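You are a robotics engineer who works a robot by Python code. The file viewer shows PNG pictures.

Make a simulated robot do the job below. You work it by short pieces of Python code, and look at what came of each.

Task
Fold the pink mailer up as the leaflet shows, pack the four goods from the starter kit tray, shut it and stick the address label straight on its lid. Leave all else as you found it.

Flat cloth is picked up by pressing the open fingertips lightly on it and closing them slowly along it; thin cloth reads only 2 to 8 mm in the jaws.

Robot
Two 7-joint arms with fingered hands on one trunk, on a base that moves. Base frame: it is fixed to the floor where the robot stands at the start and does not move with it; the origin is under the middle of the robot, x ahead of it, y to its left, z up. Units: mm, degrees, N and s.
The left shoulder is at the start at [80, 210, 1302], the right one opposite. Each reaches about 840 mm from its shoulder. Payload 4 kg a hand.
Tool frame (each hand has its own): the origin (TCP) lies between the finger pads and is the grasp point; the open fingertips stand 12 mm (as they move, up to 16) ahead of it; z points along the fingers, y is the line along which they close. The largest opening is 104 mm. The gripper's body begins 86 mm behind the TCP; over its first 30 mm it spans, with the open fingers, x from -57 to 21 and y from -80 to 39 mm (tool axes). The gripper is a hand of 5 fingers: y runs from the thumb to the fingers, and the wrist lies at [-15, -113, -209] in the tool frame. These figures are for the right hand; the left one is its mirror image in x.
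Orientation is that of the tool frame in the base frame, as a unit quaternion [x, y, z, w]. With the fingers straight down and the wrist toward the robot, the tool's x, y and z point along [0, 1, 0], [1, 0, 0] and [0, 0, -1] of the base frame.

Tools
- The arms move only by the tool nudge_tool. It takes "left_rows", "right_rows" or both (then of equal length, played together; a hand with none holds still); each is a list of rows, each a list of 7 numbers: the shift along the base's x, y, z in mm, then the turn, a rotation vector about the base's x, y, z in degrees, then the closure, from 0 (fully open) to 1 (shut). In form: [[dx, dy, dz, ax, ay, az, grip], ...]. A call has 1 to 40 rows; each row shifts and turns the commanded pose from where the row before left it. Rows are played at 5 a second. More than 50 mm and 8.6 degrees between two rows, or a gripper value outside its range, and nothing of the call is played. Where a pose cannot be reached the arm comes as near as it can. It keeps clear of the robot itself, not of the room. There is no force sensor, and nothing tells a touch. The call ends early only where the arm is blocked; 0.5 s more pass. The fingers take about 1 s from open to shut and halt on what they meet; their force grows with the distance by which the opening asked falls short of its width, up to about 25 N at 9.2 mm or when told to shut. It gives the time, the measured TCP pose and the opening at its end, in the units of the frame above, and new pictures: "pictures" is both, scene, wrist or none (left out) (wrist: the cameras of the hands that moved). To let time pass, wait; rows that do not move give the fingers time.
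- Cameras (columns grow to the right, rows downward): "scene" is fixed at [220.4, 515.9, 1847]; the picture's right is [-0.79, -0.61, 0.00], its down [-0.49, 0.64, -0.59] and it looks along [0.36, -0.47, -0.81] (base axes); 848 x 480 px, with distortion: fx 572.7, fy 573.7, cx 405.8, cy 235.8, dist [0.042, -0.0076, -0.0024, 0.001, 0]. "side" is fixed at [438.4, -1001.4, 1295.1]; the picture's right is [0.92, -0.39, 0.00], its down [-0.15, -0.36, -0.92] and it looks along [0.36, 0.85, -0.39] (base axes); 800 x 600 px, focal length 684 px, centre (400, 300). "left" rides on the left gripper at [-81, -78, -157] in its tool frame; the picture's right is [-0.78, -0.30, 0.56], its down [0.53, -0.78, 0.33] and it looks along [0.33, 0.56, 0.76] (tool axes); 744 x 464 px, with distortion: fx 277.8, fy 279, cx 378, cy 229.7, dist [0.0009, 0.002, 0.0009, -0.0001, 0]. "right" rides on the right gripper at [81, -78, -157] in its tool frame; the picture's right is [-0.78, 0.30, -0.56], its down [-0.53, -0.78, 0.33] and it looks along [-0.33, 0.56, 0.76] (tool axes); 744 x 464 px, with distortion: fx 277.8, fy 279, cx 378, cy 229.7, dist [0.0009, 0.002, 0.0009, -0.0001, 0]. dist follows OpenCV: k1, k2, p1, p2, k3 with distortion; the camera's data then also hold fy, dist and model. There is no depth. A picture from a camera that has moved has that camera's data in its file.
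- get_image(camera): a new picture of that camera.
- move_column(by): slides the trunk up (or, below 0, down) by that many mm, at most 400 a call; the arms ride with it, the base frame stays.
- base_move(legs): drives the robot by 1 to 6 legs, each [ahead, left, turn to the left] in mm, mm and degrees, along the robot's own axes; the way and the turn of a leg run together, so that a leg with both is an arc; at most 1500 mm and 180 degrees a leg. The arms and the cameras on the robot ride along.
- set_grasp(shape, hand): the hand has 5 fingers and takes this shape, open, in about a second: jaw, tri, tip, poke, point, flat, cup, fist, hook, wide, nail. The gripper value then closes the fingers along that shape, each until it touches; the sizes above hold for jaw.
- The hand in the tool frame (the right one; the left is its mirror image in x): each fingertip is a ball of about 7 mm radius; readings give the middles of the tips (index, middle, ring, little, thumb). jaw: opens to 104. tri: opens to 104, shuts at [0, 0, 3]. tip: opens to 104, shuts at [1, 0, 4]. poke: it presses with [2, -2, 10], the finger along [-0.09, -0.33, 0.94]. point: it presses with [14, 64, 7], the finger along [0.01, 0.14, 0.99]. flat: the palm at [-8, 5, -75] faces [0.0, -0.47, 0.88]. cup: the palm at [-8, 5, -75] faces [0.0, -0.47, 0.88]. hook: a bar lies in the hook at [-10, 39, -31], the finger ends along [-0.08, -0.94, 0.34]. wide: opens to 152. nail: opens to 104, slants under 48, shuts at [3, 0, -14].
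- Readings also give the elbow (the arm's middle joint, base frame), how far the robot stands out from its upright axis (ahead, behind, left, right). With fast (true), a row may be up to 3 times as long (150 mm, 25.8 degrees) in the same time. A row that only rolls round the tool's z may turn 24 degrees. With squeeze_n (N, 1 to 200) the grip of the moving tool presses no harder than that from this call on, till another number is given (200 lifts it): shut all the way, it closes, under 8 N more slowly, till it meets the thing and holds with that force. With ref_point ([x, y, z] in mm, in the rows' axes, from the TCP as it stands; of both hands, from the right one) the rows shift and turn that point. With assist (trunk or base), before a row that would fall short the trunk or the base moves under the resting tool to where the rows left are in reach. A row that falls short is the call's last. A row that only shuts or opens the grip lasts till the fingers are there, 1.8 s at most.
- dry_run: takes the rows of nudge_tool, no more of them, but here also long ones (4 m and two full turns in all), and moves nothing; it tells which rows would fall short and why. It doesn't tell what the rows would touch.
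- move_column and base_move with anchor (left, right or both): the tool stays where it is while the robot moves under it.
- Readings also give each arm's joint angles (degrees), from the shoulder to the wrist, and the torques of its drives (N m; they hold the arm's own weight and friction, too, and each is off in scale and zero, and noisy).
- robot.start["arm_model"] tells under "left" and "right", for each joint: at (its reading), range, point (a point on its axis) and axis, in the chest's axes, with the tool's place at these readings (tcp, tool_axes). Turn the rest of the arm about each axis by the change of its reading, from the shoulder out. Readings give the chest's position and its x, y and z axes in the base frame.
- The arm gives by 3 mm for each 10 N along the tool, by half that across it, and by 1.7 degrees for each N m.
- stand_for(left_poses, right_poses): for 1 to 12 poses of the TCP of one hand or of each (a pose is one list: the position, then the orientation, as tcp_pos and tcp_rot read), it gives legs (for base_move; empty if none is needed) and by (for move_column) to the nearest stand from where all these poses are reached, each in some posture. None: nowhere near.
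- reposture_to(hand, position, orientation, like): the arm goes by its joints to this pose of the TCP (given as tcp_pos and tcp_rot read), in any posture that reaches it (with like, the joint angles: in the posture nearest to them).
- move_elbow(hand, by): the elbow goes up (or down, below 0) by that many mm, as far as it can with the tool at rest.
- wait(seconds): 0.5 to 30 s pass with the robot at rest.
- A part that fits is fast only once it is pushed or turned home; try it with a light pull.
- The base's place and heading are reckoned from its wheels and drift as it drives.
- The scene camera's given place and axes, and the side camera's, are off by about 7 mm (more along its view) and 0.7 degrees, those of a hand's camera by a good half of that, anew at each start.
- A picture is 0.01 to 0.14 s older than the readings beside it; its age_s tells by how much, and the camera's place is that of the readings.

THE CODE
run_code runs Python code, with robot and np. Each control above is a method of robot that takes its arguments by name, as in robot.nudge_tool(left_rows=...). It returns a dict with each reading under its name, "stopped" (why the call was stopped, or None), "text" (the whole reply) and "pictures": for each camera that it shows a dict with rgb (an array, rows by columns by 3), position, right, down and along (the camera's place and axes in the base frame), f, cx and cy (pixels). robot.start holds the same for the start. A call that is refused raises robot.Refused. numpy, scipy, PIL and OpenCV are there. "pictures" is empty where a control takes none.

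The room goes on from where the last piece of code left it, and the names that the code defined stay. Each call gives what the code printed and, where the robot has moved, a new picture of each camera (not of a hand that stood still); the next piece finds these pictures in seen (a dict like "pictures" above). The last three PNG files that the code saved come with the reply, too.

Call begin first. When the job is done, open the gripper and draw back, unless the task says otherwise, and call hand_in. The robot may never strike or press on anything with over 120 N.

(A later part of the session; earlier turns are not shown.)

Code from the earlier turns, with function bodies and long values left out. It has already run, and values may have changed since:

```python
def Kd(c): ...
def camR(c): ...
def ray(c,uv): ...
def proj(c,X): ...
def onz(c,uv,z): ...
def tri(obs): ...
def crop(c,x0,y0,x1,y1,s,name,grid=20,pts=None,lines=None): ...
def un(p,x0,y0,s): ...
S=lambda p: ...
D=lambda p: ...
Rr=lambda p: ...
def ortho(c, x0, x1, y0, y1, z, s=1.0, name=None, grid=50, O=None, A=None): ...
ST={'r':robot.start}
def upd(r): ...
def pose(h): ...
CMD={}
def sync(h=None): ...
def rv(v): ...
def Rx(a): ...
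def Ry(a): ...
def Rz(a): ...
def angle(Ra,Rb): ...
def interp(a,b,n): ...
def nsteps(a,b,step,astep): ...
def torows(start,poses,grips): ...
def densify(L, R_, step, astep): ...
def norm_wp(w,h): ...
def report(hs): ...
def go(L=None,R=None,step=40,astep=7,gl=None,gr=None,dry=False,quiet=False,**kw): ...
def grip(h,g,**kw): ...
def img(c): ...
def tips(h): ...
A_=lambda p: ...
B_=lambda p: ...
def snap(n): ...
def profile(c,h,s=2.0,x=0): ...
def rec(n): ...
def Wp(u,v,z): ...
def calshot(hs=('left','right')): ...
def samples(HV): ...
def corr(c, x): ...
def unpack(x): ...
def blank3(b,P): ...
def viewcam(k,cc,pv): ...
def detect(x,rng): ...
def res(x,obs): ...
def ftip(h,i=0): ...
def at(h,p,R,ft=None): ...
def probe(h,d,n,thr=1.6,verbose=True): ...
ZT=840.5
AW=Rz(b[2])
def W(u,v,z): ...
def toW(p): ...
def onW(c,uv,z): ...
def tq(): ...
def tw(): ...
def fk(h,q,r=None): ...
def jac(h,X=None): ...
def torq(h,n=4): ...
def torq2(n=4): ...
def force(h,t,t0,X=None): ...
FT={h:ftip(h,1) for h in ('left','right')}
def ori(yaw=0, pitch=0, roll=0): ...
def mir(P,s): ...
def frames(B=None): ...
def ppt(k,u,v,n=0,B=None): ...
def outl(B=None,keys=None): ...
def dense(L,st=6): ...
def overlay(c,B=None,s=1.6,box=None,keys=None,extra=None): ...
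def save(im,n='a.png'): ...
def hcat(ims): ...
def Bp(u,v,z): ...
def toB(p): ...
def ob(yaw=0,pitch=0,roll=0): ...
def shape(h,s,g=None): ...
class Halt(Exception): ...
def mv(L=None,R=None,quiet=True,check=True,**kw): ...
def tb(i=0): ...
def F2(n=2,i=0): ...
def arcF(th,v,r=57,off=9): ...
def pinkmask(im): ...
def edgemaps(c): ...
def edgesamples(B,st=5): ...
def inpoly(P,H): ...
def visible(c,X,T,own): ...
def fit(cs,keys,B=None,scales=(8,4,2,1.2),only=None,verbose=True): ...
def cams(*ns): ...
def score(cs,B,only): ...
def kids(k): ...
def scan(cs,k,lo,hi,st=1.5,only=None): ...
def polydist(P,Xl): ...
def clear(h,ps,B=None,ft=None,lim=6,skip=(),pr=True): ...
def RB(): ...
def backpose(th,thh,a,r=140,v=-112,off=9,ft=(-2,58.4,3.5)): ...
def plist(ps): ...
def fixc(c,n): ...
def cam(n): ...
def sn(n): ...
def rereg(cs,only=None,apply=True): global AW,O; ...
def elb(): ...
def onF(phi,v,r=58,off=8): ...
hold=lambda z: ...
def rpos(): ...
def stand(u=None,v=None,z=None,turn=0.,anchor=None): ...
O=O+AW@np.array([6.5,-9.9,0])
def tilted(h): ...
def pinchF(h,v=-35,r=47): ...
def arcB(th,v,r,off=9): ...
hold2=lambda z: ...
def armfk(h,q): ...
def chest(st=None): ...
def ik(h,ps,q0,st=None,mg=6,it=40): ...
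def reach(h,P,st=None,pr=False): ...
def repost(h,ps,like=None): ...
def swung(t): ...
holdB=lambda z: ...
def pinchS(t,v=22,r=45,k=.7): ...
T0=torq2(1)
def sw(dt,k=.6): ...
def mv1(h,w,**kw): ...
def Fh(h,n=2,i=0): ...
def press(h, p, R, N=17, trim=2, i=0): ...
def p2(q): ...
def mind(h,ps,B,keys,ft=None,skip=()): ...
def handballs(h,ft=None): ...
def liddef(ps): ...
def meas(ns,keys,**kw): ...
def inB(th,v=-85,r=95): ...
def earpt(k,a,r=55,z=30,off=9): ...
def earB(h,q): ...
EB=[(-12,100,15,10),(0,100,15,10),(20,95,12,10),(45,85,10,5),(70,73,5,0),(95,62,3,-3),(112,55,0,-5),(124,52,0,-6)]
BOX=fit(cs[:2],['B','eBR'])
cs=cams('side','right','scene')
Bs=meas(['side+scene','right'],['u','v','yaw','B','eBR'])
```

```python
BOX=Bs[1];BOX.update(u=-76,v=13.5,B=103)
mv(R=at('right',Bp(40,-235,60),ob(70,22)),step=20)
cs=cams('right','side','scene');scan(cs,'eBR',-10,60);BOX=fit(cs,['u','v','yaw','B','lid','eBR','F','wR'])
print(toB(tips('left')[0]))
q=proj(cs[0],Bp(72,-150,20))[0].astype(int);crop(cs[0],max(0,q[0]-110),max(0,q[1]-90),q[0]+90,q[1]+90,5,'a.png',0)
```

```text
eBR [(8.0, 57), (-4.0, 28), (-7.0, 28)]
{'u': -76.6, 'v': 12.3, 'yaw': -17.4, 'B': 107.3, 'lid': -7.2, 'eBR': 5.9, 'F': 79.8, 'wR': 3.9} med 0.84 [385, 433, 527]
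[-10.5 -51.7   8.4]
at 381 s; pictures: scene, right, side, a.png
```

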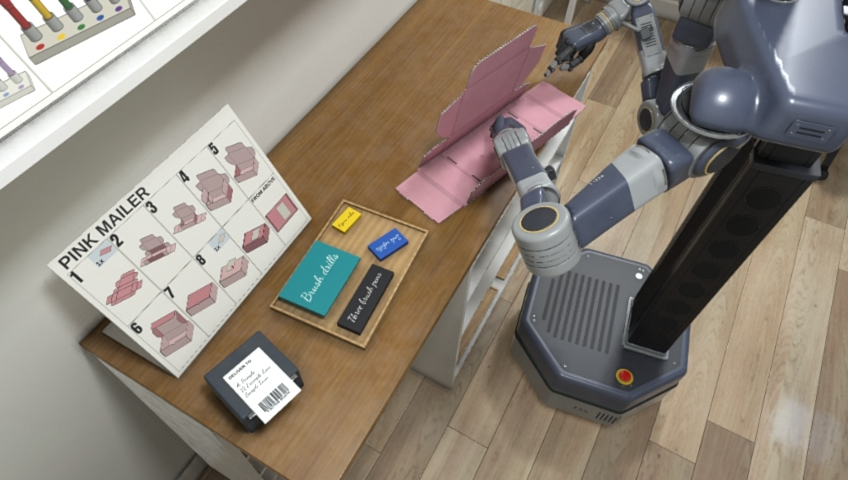

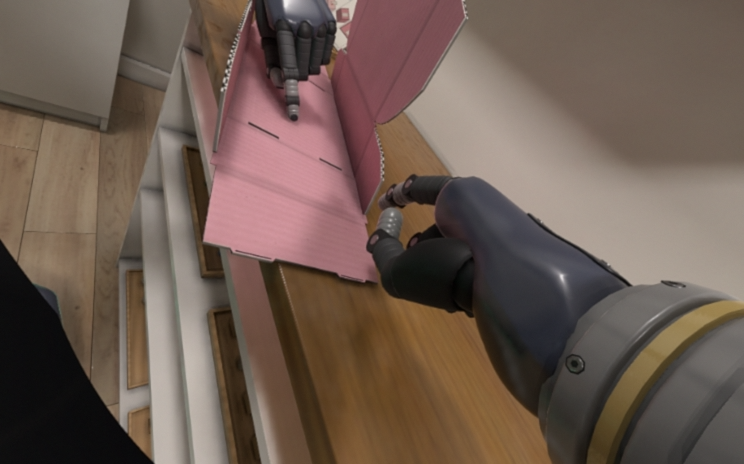

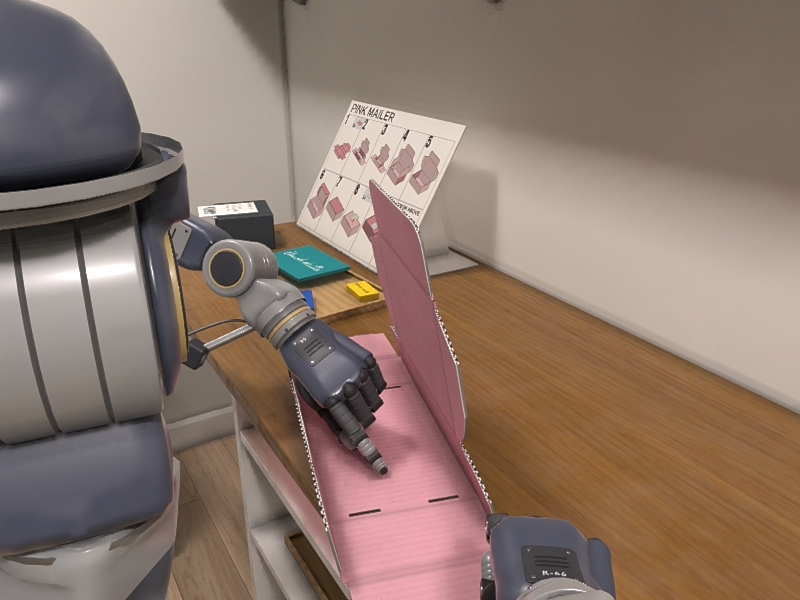

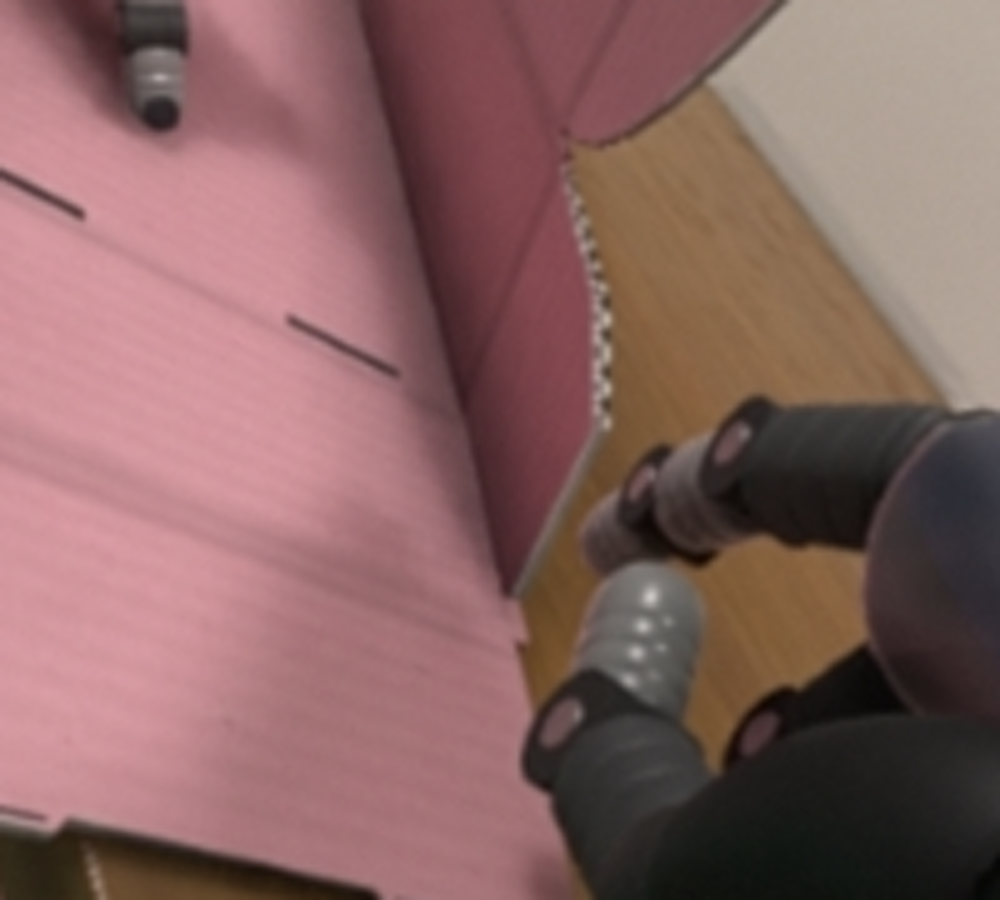

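```python
elb()
upd(robot.move_elbow(hand='right',by=80));elb()
mv(L=(CMD['left'][0]+[0,0,24],None),step=5)
RH=ob(-82,-8,0)
mv(L=at('left',Bp(-22,-30,20),RH),step=8,astep=3)
for uu in (-5,5,13):
    mv(L=at('left',Bp(uu,-30,18),RH),step=4)
    cs=cams('side','scene');BOX['lid']=-1;scan(cs,'B',75,110,only=['lid','tuck','wL','wR']);BOX=fit(cs,['u','v','yaw','B','lid'],scales=(3,1.2))
    if BOX['B']+BOX['lid']<87.5: break
print(uu);elb()
```

```text
elbows W [-306.3  424.6  266.7] [-401.2 -231.4   33.9] q [  47.   75. -115.  105.   90.  -20.  -59.] [ 108.    1.  -49.  116.   66. -112.  -72.]
elbows W [-306.3  424.6  266.7] [-401.2 -231.4   33.9] q [  47.   75. -115.  105.   90.  -20.  -59.] [ 108.    1.  -49.  116.   66. -112.  -72.]
B [(96.0, 161), (108.0, 1), (88.5, -17)]
{'u': -74.5, 'v': 14.3, 'yaw': -17.3, 'B': 99.0, 'lid': -6.2} med 0.67 [412, 481]
B [(90.0, 171), (97.5, 8), (106.5, -9)]
{'u': -74.1, 'v': 14.1, 'yaw': -17.2, 'B': 91.9, 'lid': -4.0} med 0.60 [409, 475]
B [(87.0, 179), (97.5, 4), (106.5, -16)]
{'u': -69.1, 'v': 13.0, 'yaw': -17.8, 'B': 90.0, 'lid': -4.2} med 0.57 [410, 489]
13
elbows W [-209.9  344.1  319.9] [-402.7 -230.1   31.9] q [  23.   86. -103.   77.  116.  -60.  -64.] [ 108.    1.  -49.  116.   66. -113.  -72.]
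at 389 s; pictures: scene, left, side
```

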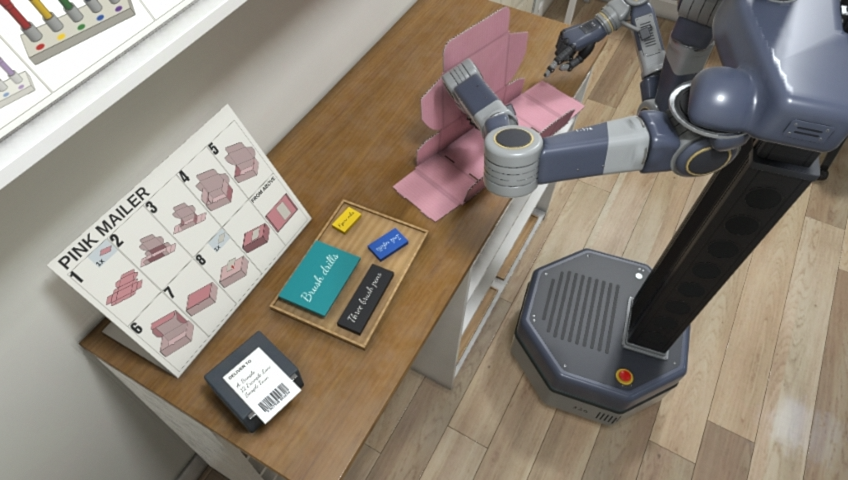

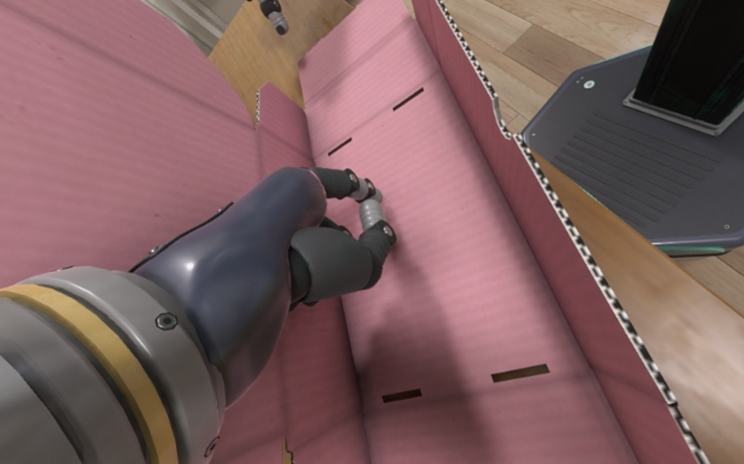

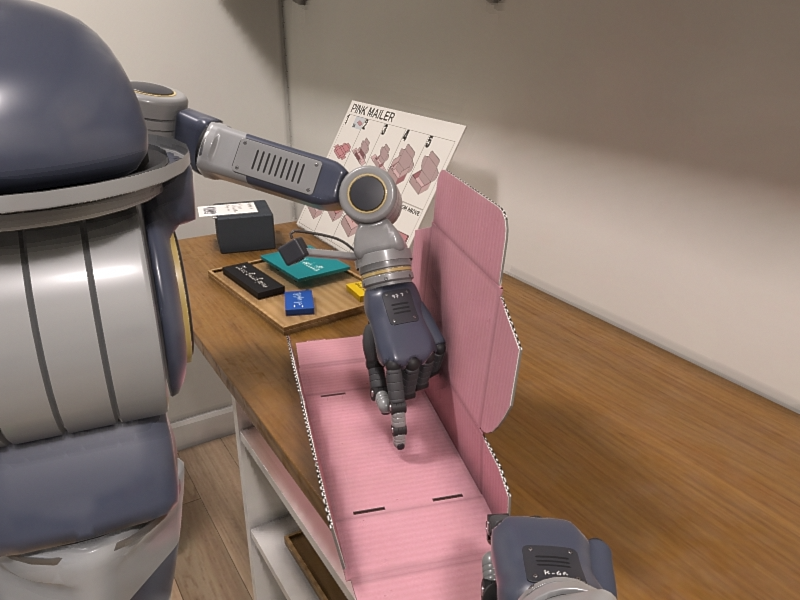

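```python
p_=CMD['left'][0]+RH@FT['left'];p_[2]=ZT+8
press('left',p_,RH,N=16)
cs=cams('side','scene','right');BOX=fit(cs,['u','v','yaw','B','lid','eBR'],scales=(3,1.2))
def earB(h,q,z=14):
    s=1 if h=='right' else -1
    return at(h,earpt('eBR' if h=='right' else 'eBL',q[0],z=z),ob(s*q[1],q[2],s*q[3]))
EB=[(-12,100,8,10),(0,100,8,10),(20,95,8,10),(45,85,5,5),(70,73,3,0),(95,62,0,-3),(112,55,0,-5),(124,52,0,-6)]
mv(R=[at('right',Bp(95,-230,60),ob(85,12,5)),at('right',Bp(95,-175,40),ob(100,10,10)),earB('right',EB[0])],step=15);elb()
T0['right']=torq('right',2)
for q in EB[1:4]:
    mv(R=earB('right',q),step=5,astep=4);F=Fh('right',1);print(q[0],F)
    if np.linalg.norm(F)>6: break
cs=cams('side','scene','right');scan(cs,'eBR',0,60);BOX=fit(cs,['u','v','yaw','B','lid','eBR'],scales=(3,1.2))
```

```text
press left [ -0.    0.5 -14.9] [  9.9 -27.9   8. ]
{'u': -70.0, 'v': 12.3, 'yaw': -18.1, 'B': 90.0, 'lid': -4.7, 'eBR': 4.2} med 0.77 [408, 502, 376]
elbows W [-213.7  349.8  305. ] [-290.9 -399.8   99.4] q [  24.   83. -103.   76.  116.  -60.  -66.] [ 62.  40. -55.  81.  79. -99. -65.]
0 [-0.  -0.1 -0. ]
20 [-1.2  2.3 -1. ]
45 [ 1.9  6.4 -4.7]
eBR [(51.0, 49), (55.5, 49), (45.0, 45)]
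{'u': -69.9, 'v': 12.6, 'yaw': -18.0, 'B': 90.8, 'lid': -6.1, 'eBR': 53.7} med 0.77 [410, 495, 258]
at 406 s; pictures: scene, right, left, side
```

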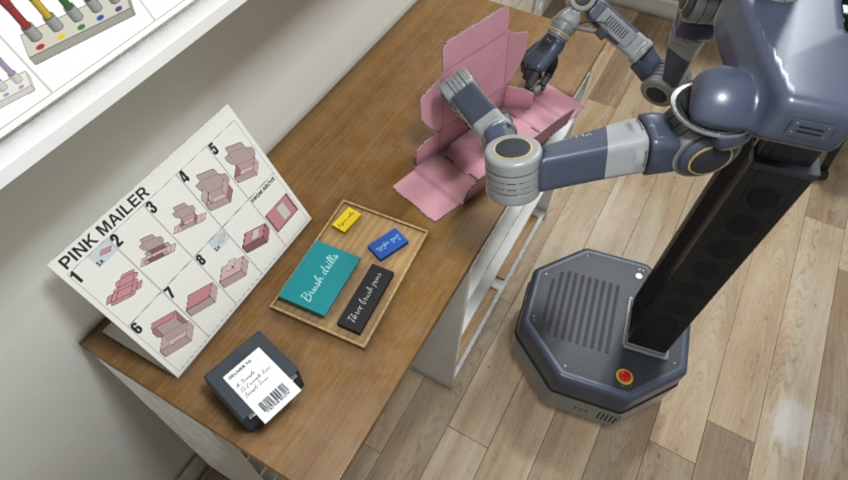

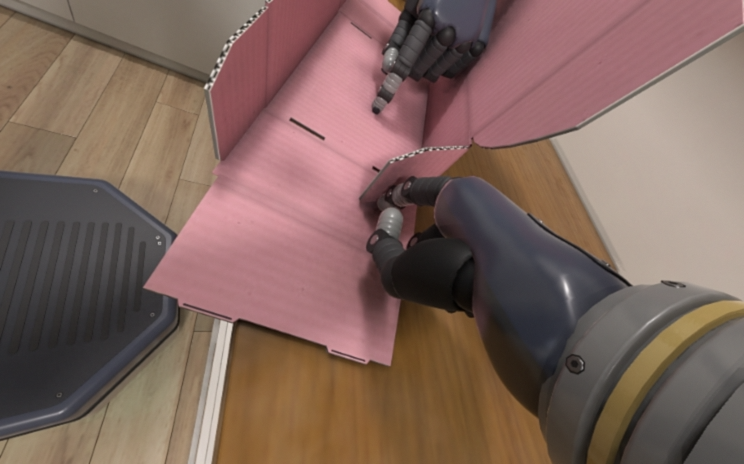

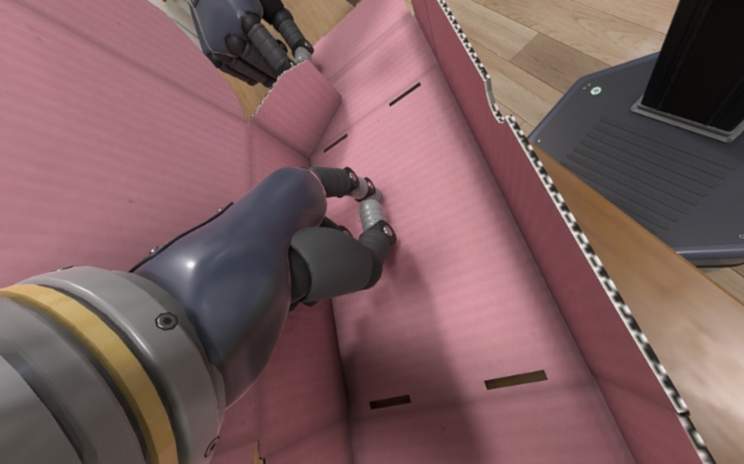

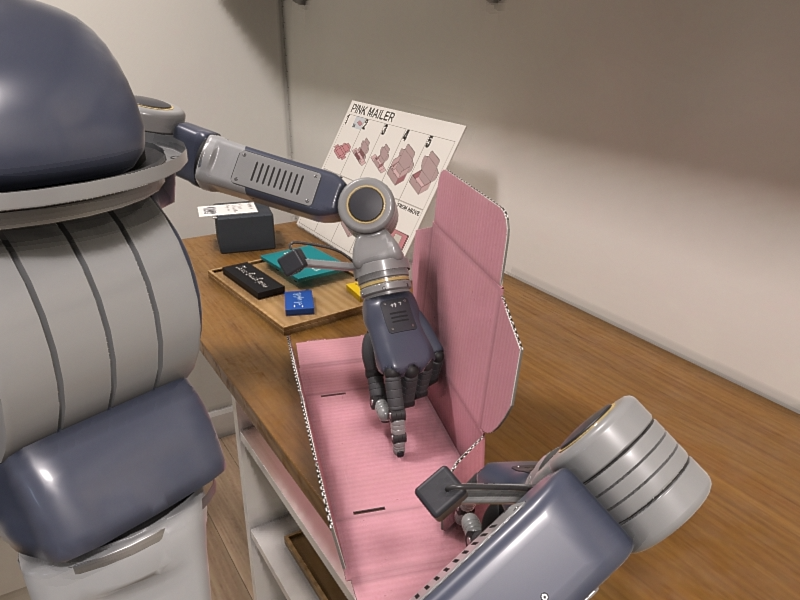

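```python
LOG=[]
def upd(r):
    ST['r']=r
    if r.get('stopped'): print('STOPPED:',r['stopped'])
    LOG.append({h:(r[h+'_joint angles'],r[h+'_joint torques']) for h in ('left','right')})
    return r
EB=[(70,78,3,0),(95,68,0,-3),(112,62,0,-6),(121,60,0,-8)]
for q in EB: clear('right',earB('right',q),{**BOX,'eBR':q[0]+5})
mv(R=[earB('right',q) for q in EB[:2]],step=5,astep=4)
cs=cams('side','scene','right','left');scan(cs,'eBR',80,120);BOX=fit(cs[:3],['u','v','yaw','B','eBR'],scales=(3,1.2))
mv(R=[earB('right',q) for q in EB[2:]],step=5,astep=4)
cs=cams('side','scene','right','left');scan(cs,'eBR',100,150);BOX=fit(cs[:3],['u','v','yaw','B','eBR'],scales=(3,1.2))
mv(R=[earB('right',q) for q in (EB[1],EB[0])]+[at('right',Bp(25,-190,40),ob(80,5))],step=8,astep=4)
cs=cams('side','scene','right','left');scan(cs,'eBR',60,110);BOX=fit(cs[:3],['u','v','yaw','B','eBR'],scales=(3,1.2));elb()
```

```text
right eBR/indexD:4 oR/indexD:6
right base/indexD:6 eBR/indexD:3 oR/indexD:6
right base/indexD:6 eBR/indexD:2
right base/indexD:6 eBR/indexD:3
eBR [(105.5, 41), (110.0, 36), (116.0, 35)]
{'u': -70.0, 'v': 14.4, 'yaw': -18.3, 'B': 90.7, 'eBR': 101.9} med 0.79 [292, 509, 203]
eBR [(124.0, 36), (121.0, 36), (116.5, 35)]
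{'u': -72.1, 'v': 15.8, 'yaw': -18.4, 'B': 90.1, 'eBR': 118.4} med 0.99 [292, 505, 202]
eBR [(75.0, 33), (108.0, 33), (70.5, 30)]
{'u': -70.8, 'v': 13.3, 'yaw': -18.4, 'B': 90.6, 'eBR': 77.8} med 0.87 [383, 514, 270]
elbows W [-212.6  351.7  303.6] [-398.  -294.1   39.2] q [  24.   83. -103.   76.  116.  -60.  -66.] [  92.   11.  -61.  122.   55. -108.  -56.]
at 414 s; pictures: scene, right, left, side
```

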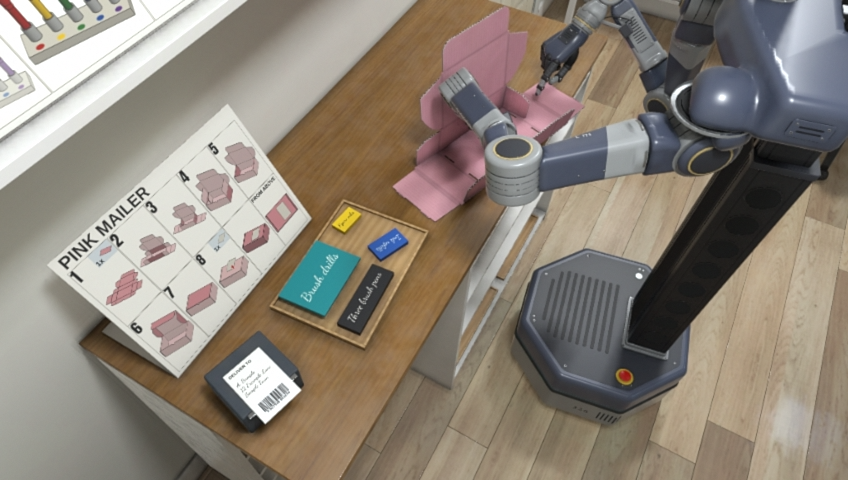

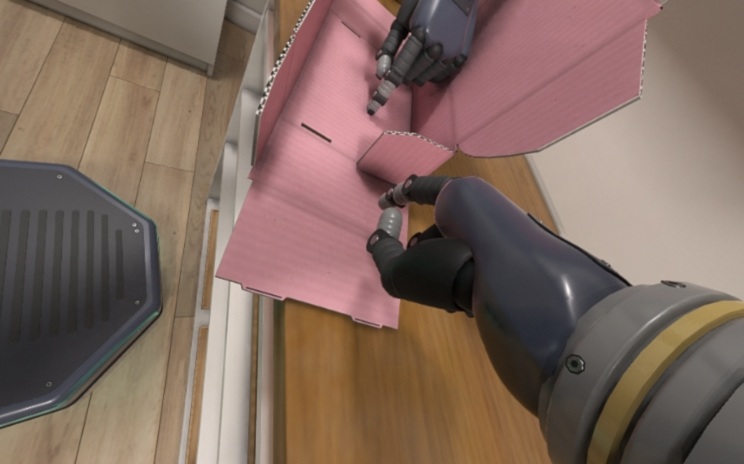

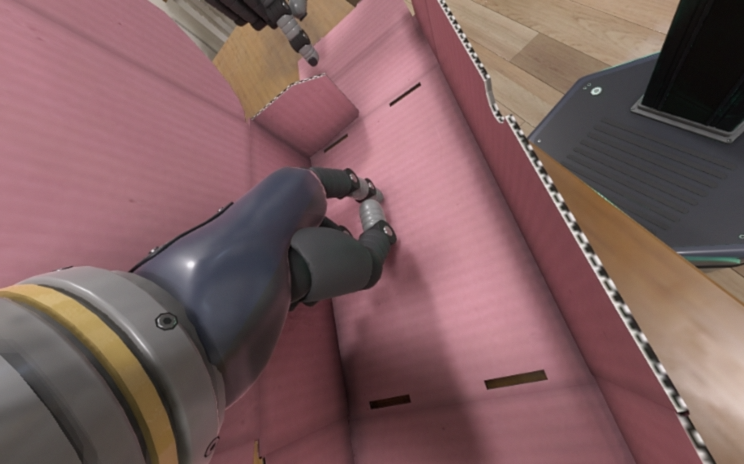

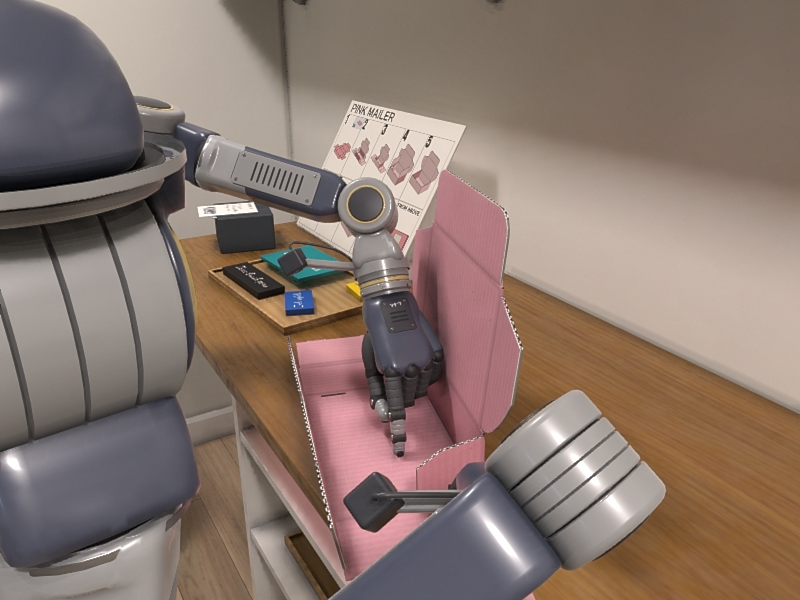

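```python
EB=[(70,78,3,0),(95,68,0,-3),(112,62,0,-6),(125,58,0,-8),(138,54,0,-10)]
for q in EB[-2:]: clear('right',earB('right',q),{**BOX,'eBR':q[0]+3})
mv(R=[earB('right',q) for q in EB],step=6,astep=4)
cs=cams('side','scene','right','left');scan(cs,'eBR',115,160);fit(cs[:3],['u','v','yaw','B','eBR'],scales=(3,1.2))
crop(cs[3],200,30,450,230,3,'a.png',0)
mv(R=[earB('right',q) for q in (EB[2],EB[1],EB[0])]+[at('right',Bp(40,-200,50),ob(85,5))],step=8,astep=4)
cs=cams('side','scene','right','left');scan(cs,'eBR',70,110);BOX=fit(cs[:3],['u','v','yaw','B','eBR'],scales=(3,1.2));elb()
```

```text
right eBR/indexD:0
right eBR/indexD:1
eBR [(139.0, 52), (142.0, 51), (118.0, 35)]
{'u': -72.2, 'v': 15.7, 'yaw': -18.4, 'B': 90.0, 'eBR': 138.1} med 0.92 [281, 494, 164]
eBR [(107.5, 32), (89.5, 29), (73.0, 5)]
{'u': -70.3, 'v': 13.2, 'yaw': -18.2, 'B': 90.8, 'eBR': 100.4} med 0.84 [402, 507, 277]
elbows W [-212.8  352.7  304.4] [-382.  -349.6   54.6] q [  24.   83. -103.   76.  116.  -60.  -66.] [  86.   23.  -58.  115.   66. -106.  -55.]
at 425 s; pictures: scene, right, left, side, a.png
```

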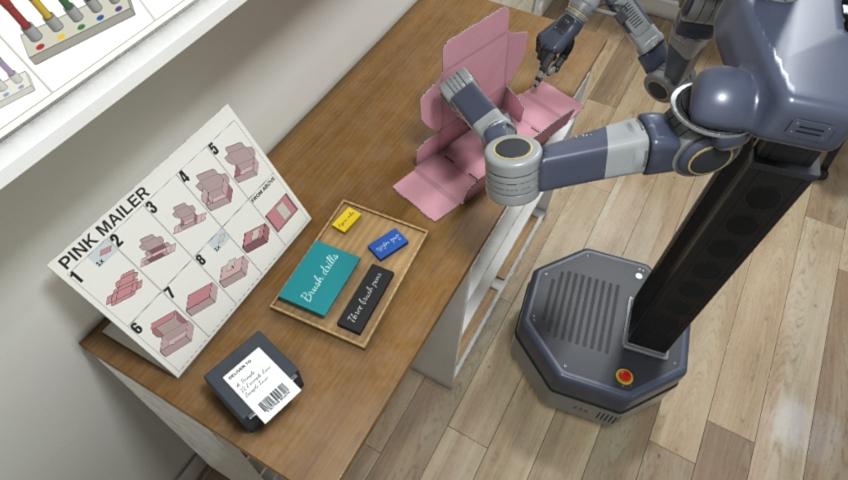

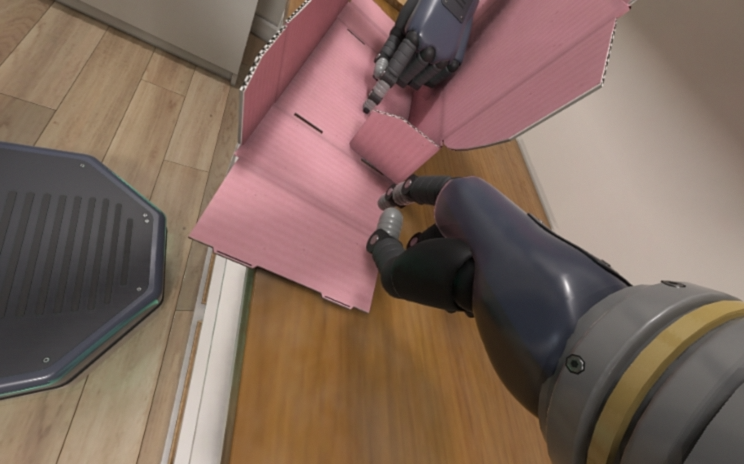

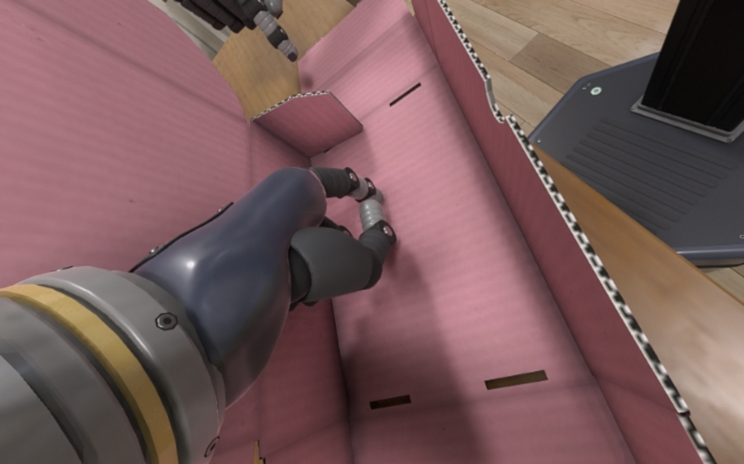

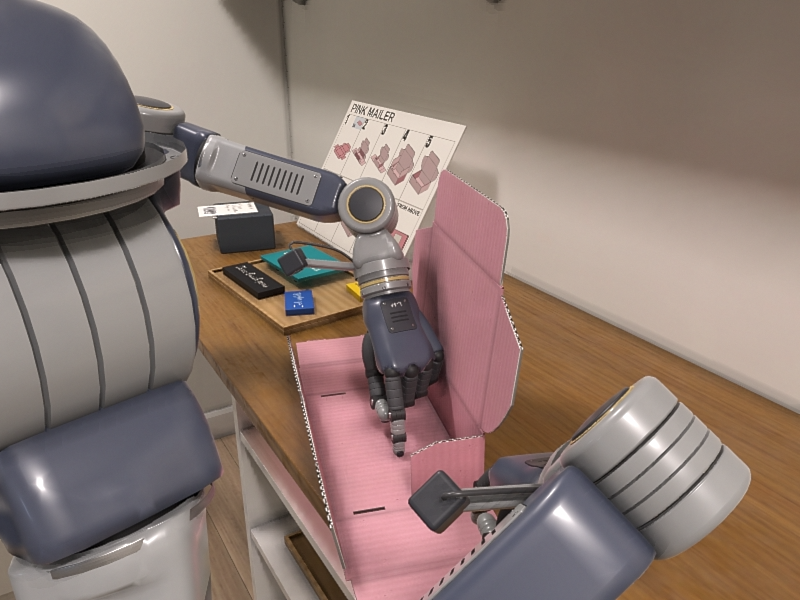

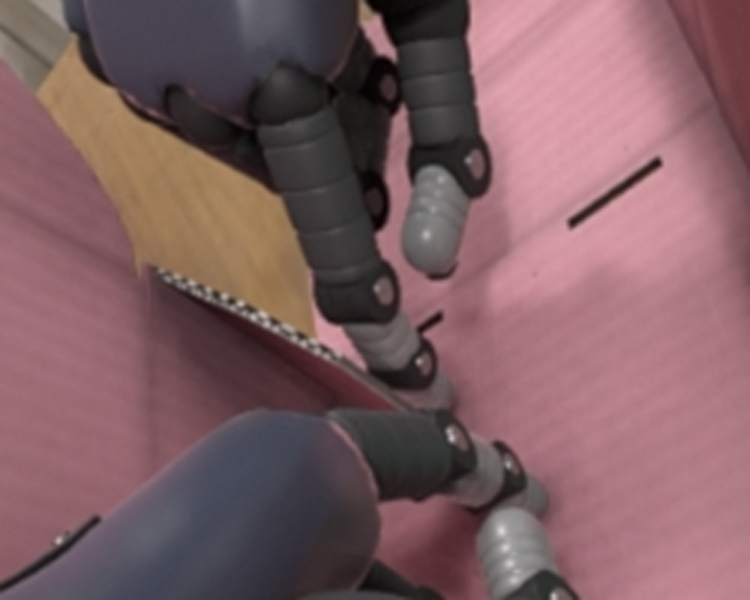

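```python
mv(L=[(CMD['left'][0]+[0,0,25],None),(CMD['left'][0]+RB()@[-25,0,30],None),(CMD['left'][0]+RB()@[-30,60,130],None)],step=12)
mv(R=[at('right',Bp(70,-260,110),ob(75,5)),at('right',W(0,-280,170),ori(40,5))],L=[at('left',Bp(-20,150,170),ob(-60,0)),at('left',W(0,260,170),ori(-35,5))],step=30);elb()
stand(u=-585,v=0,z=400,turn=-7)
mv(R=at('right',W(-30,-270,190),ori(40,0)),L=at('left',W(-10,270,190),ori(-40,0)));elb()
BOX=fit(cams('side','scene'),['u','v','yaw','B','lid','F','eBR'])
cs=cams('left','right');rereg(cs[:1],apply=False);rereg(cs[1:],apply=False);rereg(cs)
```

```text
elbows W [-434.   464.1  390.4] [-324.8 -460.2  136.1] q [ 74. 100. -94.  93. 122. -48. -35.] [ 79.  51. -45. 110.  75. -99. -22.]
stand [-579.8    0.4  398.5    2. ]
elbows W [-409.3  497.3  448.4] [-396.6 -428.   229.2] q [  65.   99. -100.   82.  121.  -49.  -36.] [ 64.  58. -50.  89.  71. -91. -31.]
{'u': -69.3, 'v': 14.1, 'yaw': -18.0, 'B': 91.2, 'lid': -6.4, 'F': 81.6, 'eBR': 101.8} med 0.59 [368, 467]
{'u': -72.1, 'v': 20.2, 'yaw': -18.2} med 0.35 [329]
drift [-2.9  6.1 -0.2]
{'u': -68.7, 'v': 10.1, 'yaw': -18.3} med 0.84 [297]
drift [ 0.5 -3.9 -0.3]
{'u': -71.3, 'v': 12.0, 'yaw': -17.2} med 1.33 [318, 295]
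drift [-2.1 -2.   0.8]
at 436 s; pictures: scene, right, left, side
```

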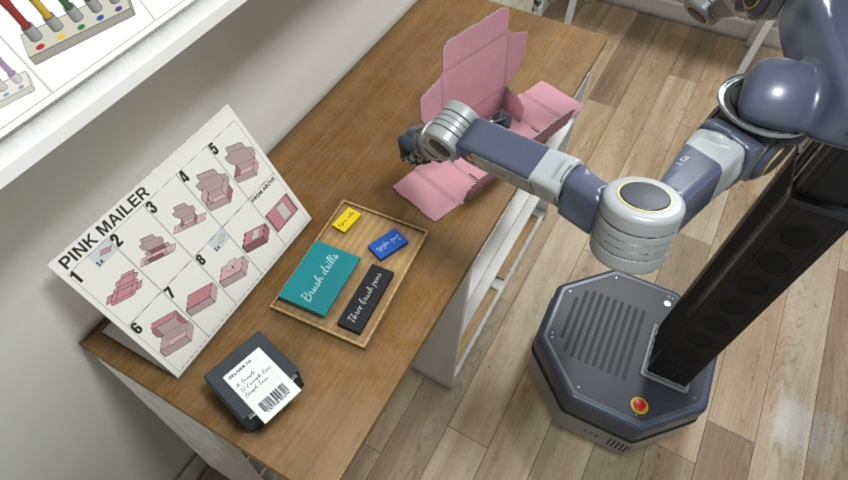

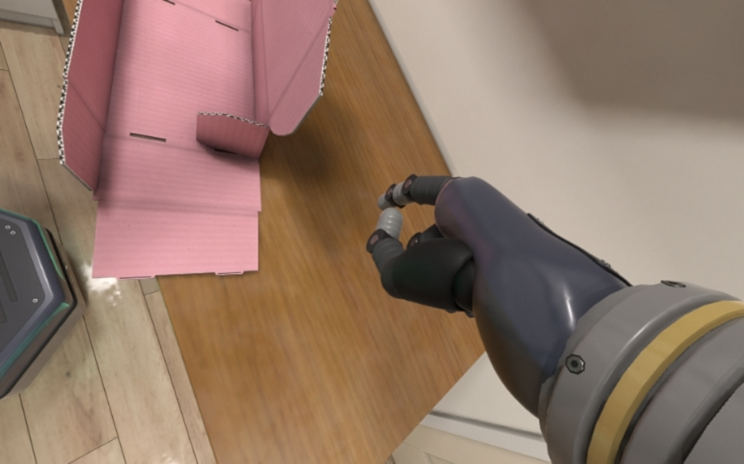

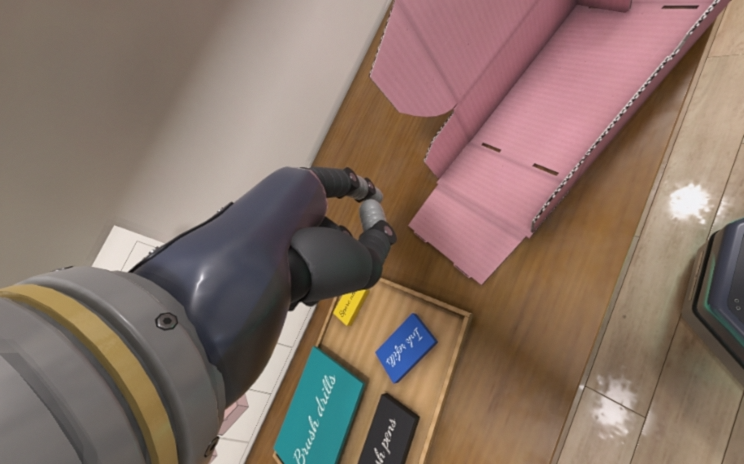

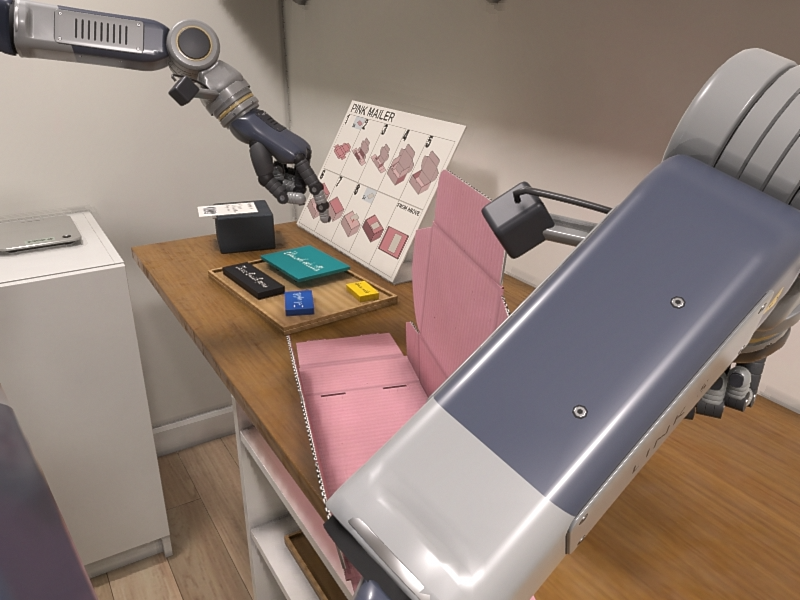

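```python
def shiftW(d):
    global O,AW
    pb=W(BOX['u']+d[0],BOX['v']+d[1],0);AW=AW@Rz(d[2]);O=pb-AW@np.array([BOX['u'],BOX['v'],0])
shiftW([.9,3.1,-1.05])
def rereg(cs,apply=True,only=None):
    D=[]
    for c in cs:
        B2=fit([c],['u','v','yaw'],only=only,scales=(10,5,2.5,1.2),verbose=False);D.append([B2[k]-BOX[k] for k in('u','v','yaw')])
    print('drift',np.round(D,1))
    if apply: shiftW(np.mean(D,0))
def movebox(h,u,v,yaw,vp=22,sq=20,lift=1):
    s=1 if h=='left' else -1
    pf=at(h,ppt('F',-72.5-45,s*vp,-1),ob(-3*s,92-BOX['F']),(0,-4,0))
    mv1(h,[(pf[0]+[0,0,110],pf[1]),(pf[0]+[0,0,45],pf[1])],step=30);mv1(h,pf,step=12)
    grip(h,1,squeeze_n=sq)
    rel=toB(pf[0]);Rrel=RB().T@pf[1];b0=dict(BOX);wp=[]
    for s_ in np.linspace(.1,1,10):
        BOX.update(u=b0['u']+(u-b0['u'])*s_,v=b0['v']+(v-b0['v'])*s_,yaw=b0['yaw']+(yaw-b0['yaw'])*s_);wp.append((Bp(*(rel+[0,0,lift])),RB()@Rrel))
    try: mv1(h,wp,step=8,astep=3)
    except Halt: BOX.update(b0);raise
    mv1(h,(CMD[h][0]-[0,0,lift+1],None));grip(h,.6);mv1(h,(CMD[h][0]+[0,0,80],None),step=20)
upd(robot.move_elbow(hand='left',by=-150))
shape('left','jaw',.55)
movebox('left',-68,-8,13);elb()
cs=cams('side','scene');BOX=fit(cs,['u','v','yaw']);BOX=fit(cs,['u','v','yaw','B','F','lid','eBR'],scales=(3,1.2))
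```

```text
left jaw 46.3 [[-5.9, 29.3, 4.6], [10.9, 30.3, 4.5], [27.8, 31.5, 1.1], [43.3, 32.4, -12.8], [0.0, -30.6, 2.9]]
left width 0.0 [[-5.4, 4.8, 5.0], [11.0, 3.9, 2.0], [27.5, 0.8, -0.3], [42.5, 2.2, -11.8], [0.3, -8.2, 3.5]]
left width 42.6 [[-5.5, 27.8, 4.5], [11.8, 27.1, 3.7], [26.7, 27.6, -0.8], [41.1, 31.1, -12.2], [-0.3, -28.7, 2.4]]
elbows W [-318.   247.8  166. ] [-388.6 -430.6  229.3] q [   3.   41.  -71.  108.   -8. -109.   72.] [ 64.  58. -50.  89.  71. -92. -31.]
{'u': -63.1, 'v': -4.4, 'yaw': 16.0} med 0.81 [337, 517]
{'u': -63.2, 'v': -4.4, 'yaw': 15.9, 'B': 90.4, 'F': 75.8, 'lid': -5.6, 'eBR': 105.5} med 0.72 [343, 515]
at 456 s; pictures: scene, left, side
```

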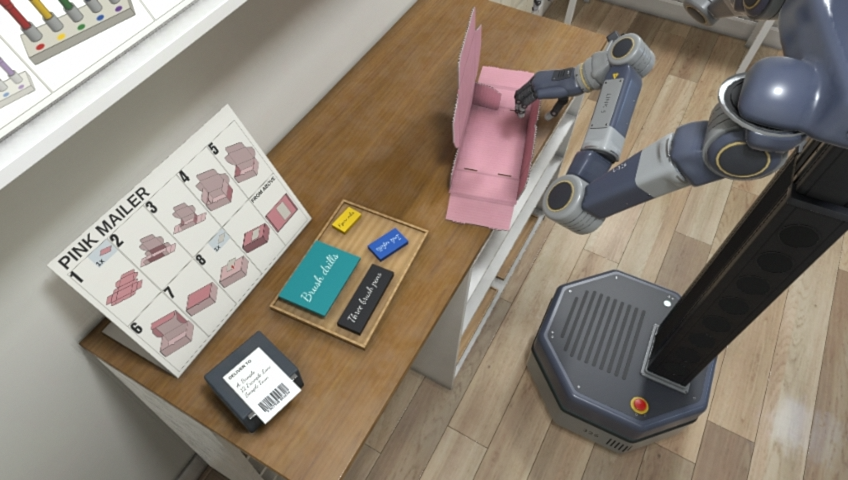

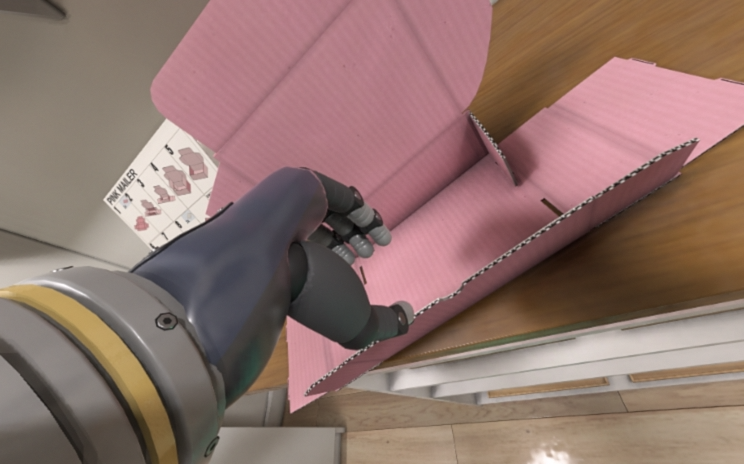

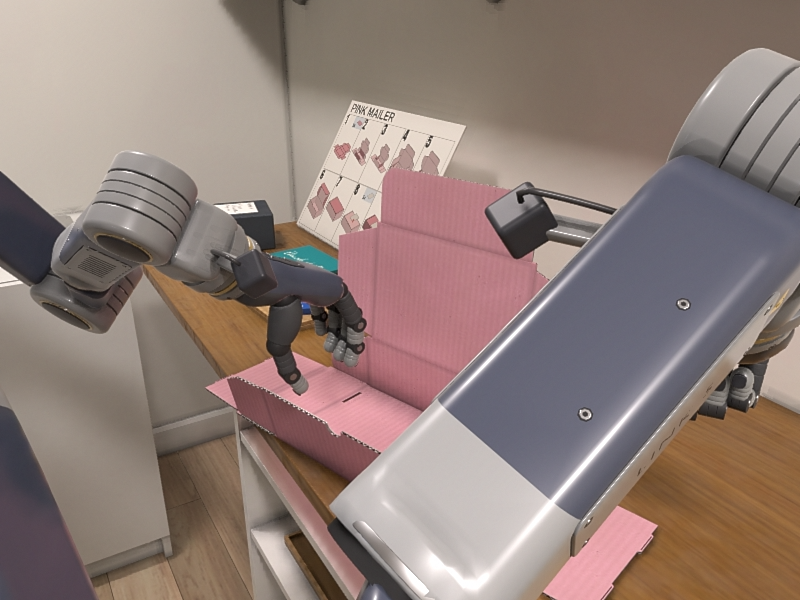

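```python
mv(L=(CMD['left'][0]+RB()@[-10,30,30],None));shape('left','point')
RH=ob(-90,-8,0);hp=Bp(6,0,8)
for t in (120,136): clear('left',at('left',hp,RH),{**BOX,'F':t},skip=('indexD',))
PF=[(68,15,25),(90,15,25),(110,15,20),(125,15,15),(143,15,10)]
def pF(q,v=-24): return at('right',arcF(q[0],v,59),ob(q[1],q[2]))
FT['right']=ftip('right')
for q in PF: clear('right',pF(q),{**BOX,'F':min(136,max(76,q[0]))})
mv(L=[at('left',Bp(-15,60,150),ob(-50,0)),at('left',Bp(-8,20,110),RH),at('left',Bp(-4,0,40),RH),at('left',Bp(6,0,25),RH)],step=25);elb()
press('left',hp,RH,N=17)
mv(R=[at('right',Bp(-110,-150,150),ob(20,15)),at('right',Bp(-125,-30,100),ob(15,25)),pF(PF[0])],step=25);elb()
BOX=fit(cams('side','scene'),['u','v','yaw','B','F','lid'],scales=(3,1.2))
```

```text
left point 0.0 [[-13.7, 59.1, 2.9], [10.3, -7.0, -58.4], [25.5, -9.4, -61.0], [37.0, -10.0, -67.3], [-17.7, 30.4, -27.2]]
left B/littleP:1 lid/littleP:-1 lid/palm:0 lid/wrist:4 wL/wrist:4 wL/palm:6
left B/littleP:1 lid/littleP:-1 lid/palm:0 lid/wrist:4 wL/wrist:4 wL/palm:6
right clear
right F/indexD:0
right F/indexD:0
right F/indexD:0
right F/indexD:-7
elbows W [-305.4  318.7  204. ] [-387.7 -432.3  230.8] q [ 21.  51. -63.  72.  63. -76. -40.] [ 64.  58. -50.  89.  71. -92. -31.]
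press left [  0.6  -3.2 -15.8] [ 5.9 -3.9  7.9]
elbows W [-317.1  321.6  195.1] [-568.9    2.6  196.4] q [ 23.  49. -64.  70.  64. -71. -44.] [ 75. -44. -35. 119.  40. -71. -90.]
{'u': -61.8, 'v': -4.8, 'yaw': 15.9, 'B': 93.0, 'F': 74.6, 'lid': -10.3} med 0.72 [520, 484]
at 474 s; pictures: scene, right, left, side
```

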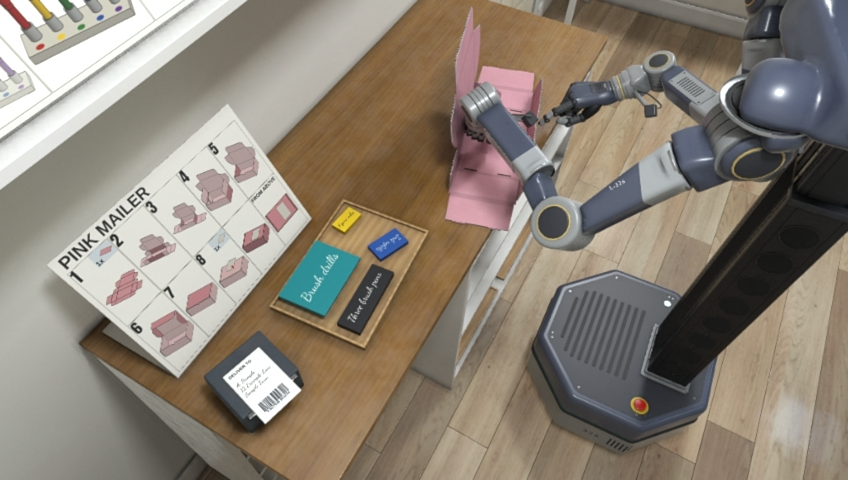

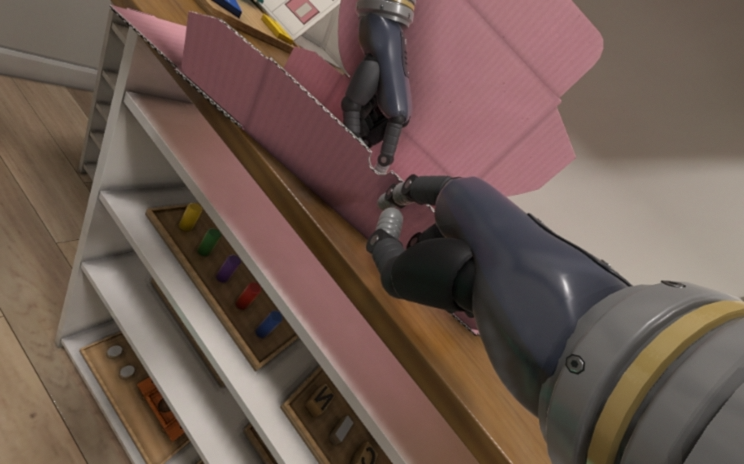

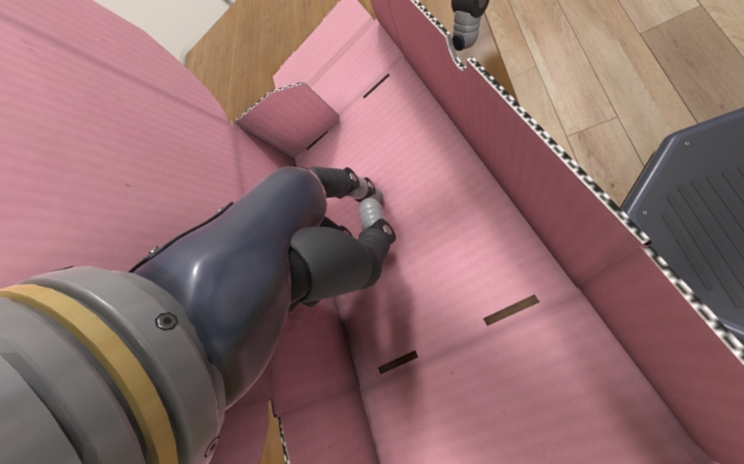

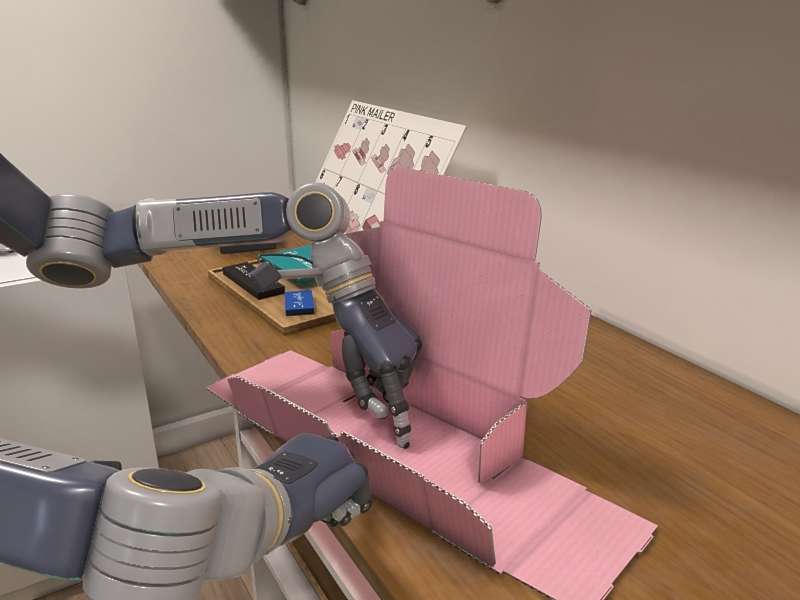

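```python
mv(R=[pF(q) for q in [(80,15,25),(95,15,25),(110,15,20),(125,15,15)]],step=6)
cmd=125
for it in range(4):
    cs=cams('side','scene');scan(cs,'F',105,150);BOX=fit(cs,['u','v','yaw','F'],scales=(3,1.2))
    if BOX['F']>133.5 or cmd>152: break
    cmd+=min(10,135.5-BOX['F']);mv(R=pF((cmd,15,12)),step=4)
print(cmd);tb()
mv(R=[pF(q) for q in [(115,15,18),(95,15,25),(75,15,25)]],step=8)
cs=cams('side','scene');scan(cs,'F',75,110);BOX=fit(cs,['u','v','yaw','F'],scales=(3,1.2))
```

```text
F [(124.5, 52), (133.5, 37), (105.0, 12)]
{'u': -62.0, 'v': -4.8, 'yaw': 15.7, 'F': 124.9} med 0.82 [410, 501]
F [(133.5, 45), (145.5, 35), (121.5, 19)]
{'u': -62.2, 'v': -4.9, 'yaw': 15.7, 'F': 134.8} med 0.84 [379, 511]
135
tips(B) L [ 3.6 -1.8  8. ] R [-39.5 -24.2  49.2]
F [(91.5, 141), (75.0, 13)]
{'u': -61.9, 'v': -4.8, 'yaw': 15.8, 'F': 91.4} med 0.70 [514, 506]
at 481 s; pictures: scene, right, side
```

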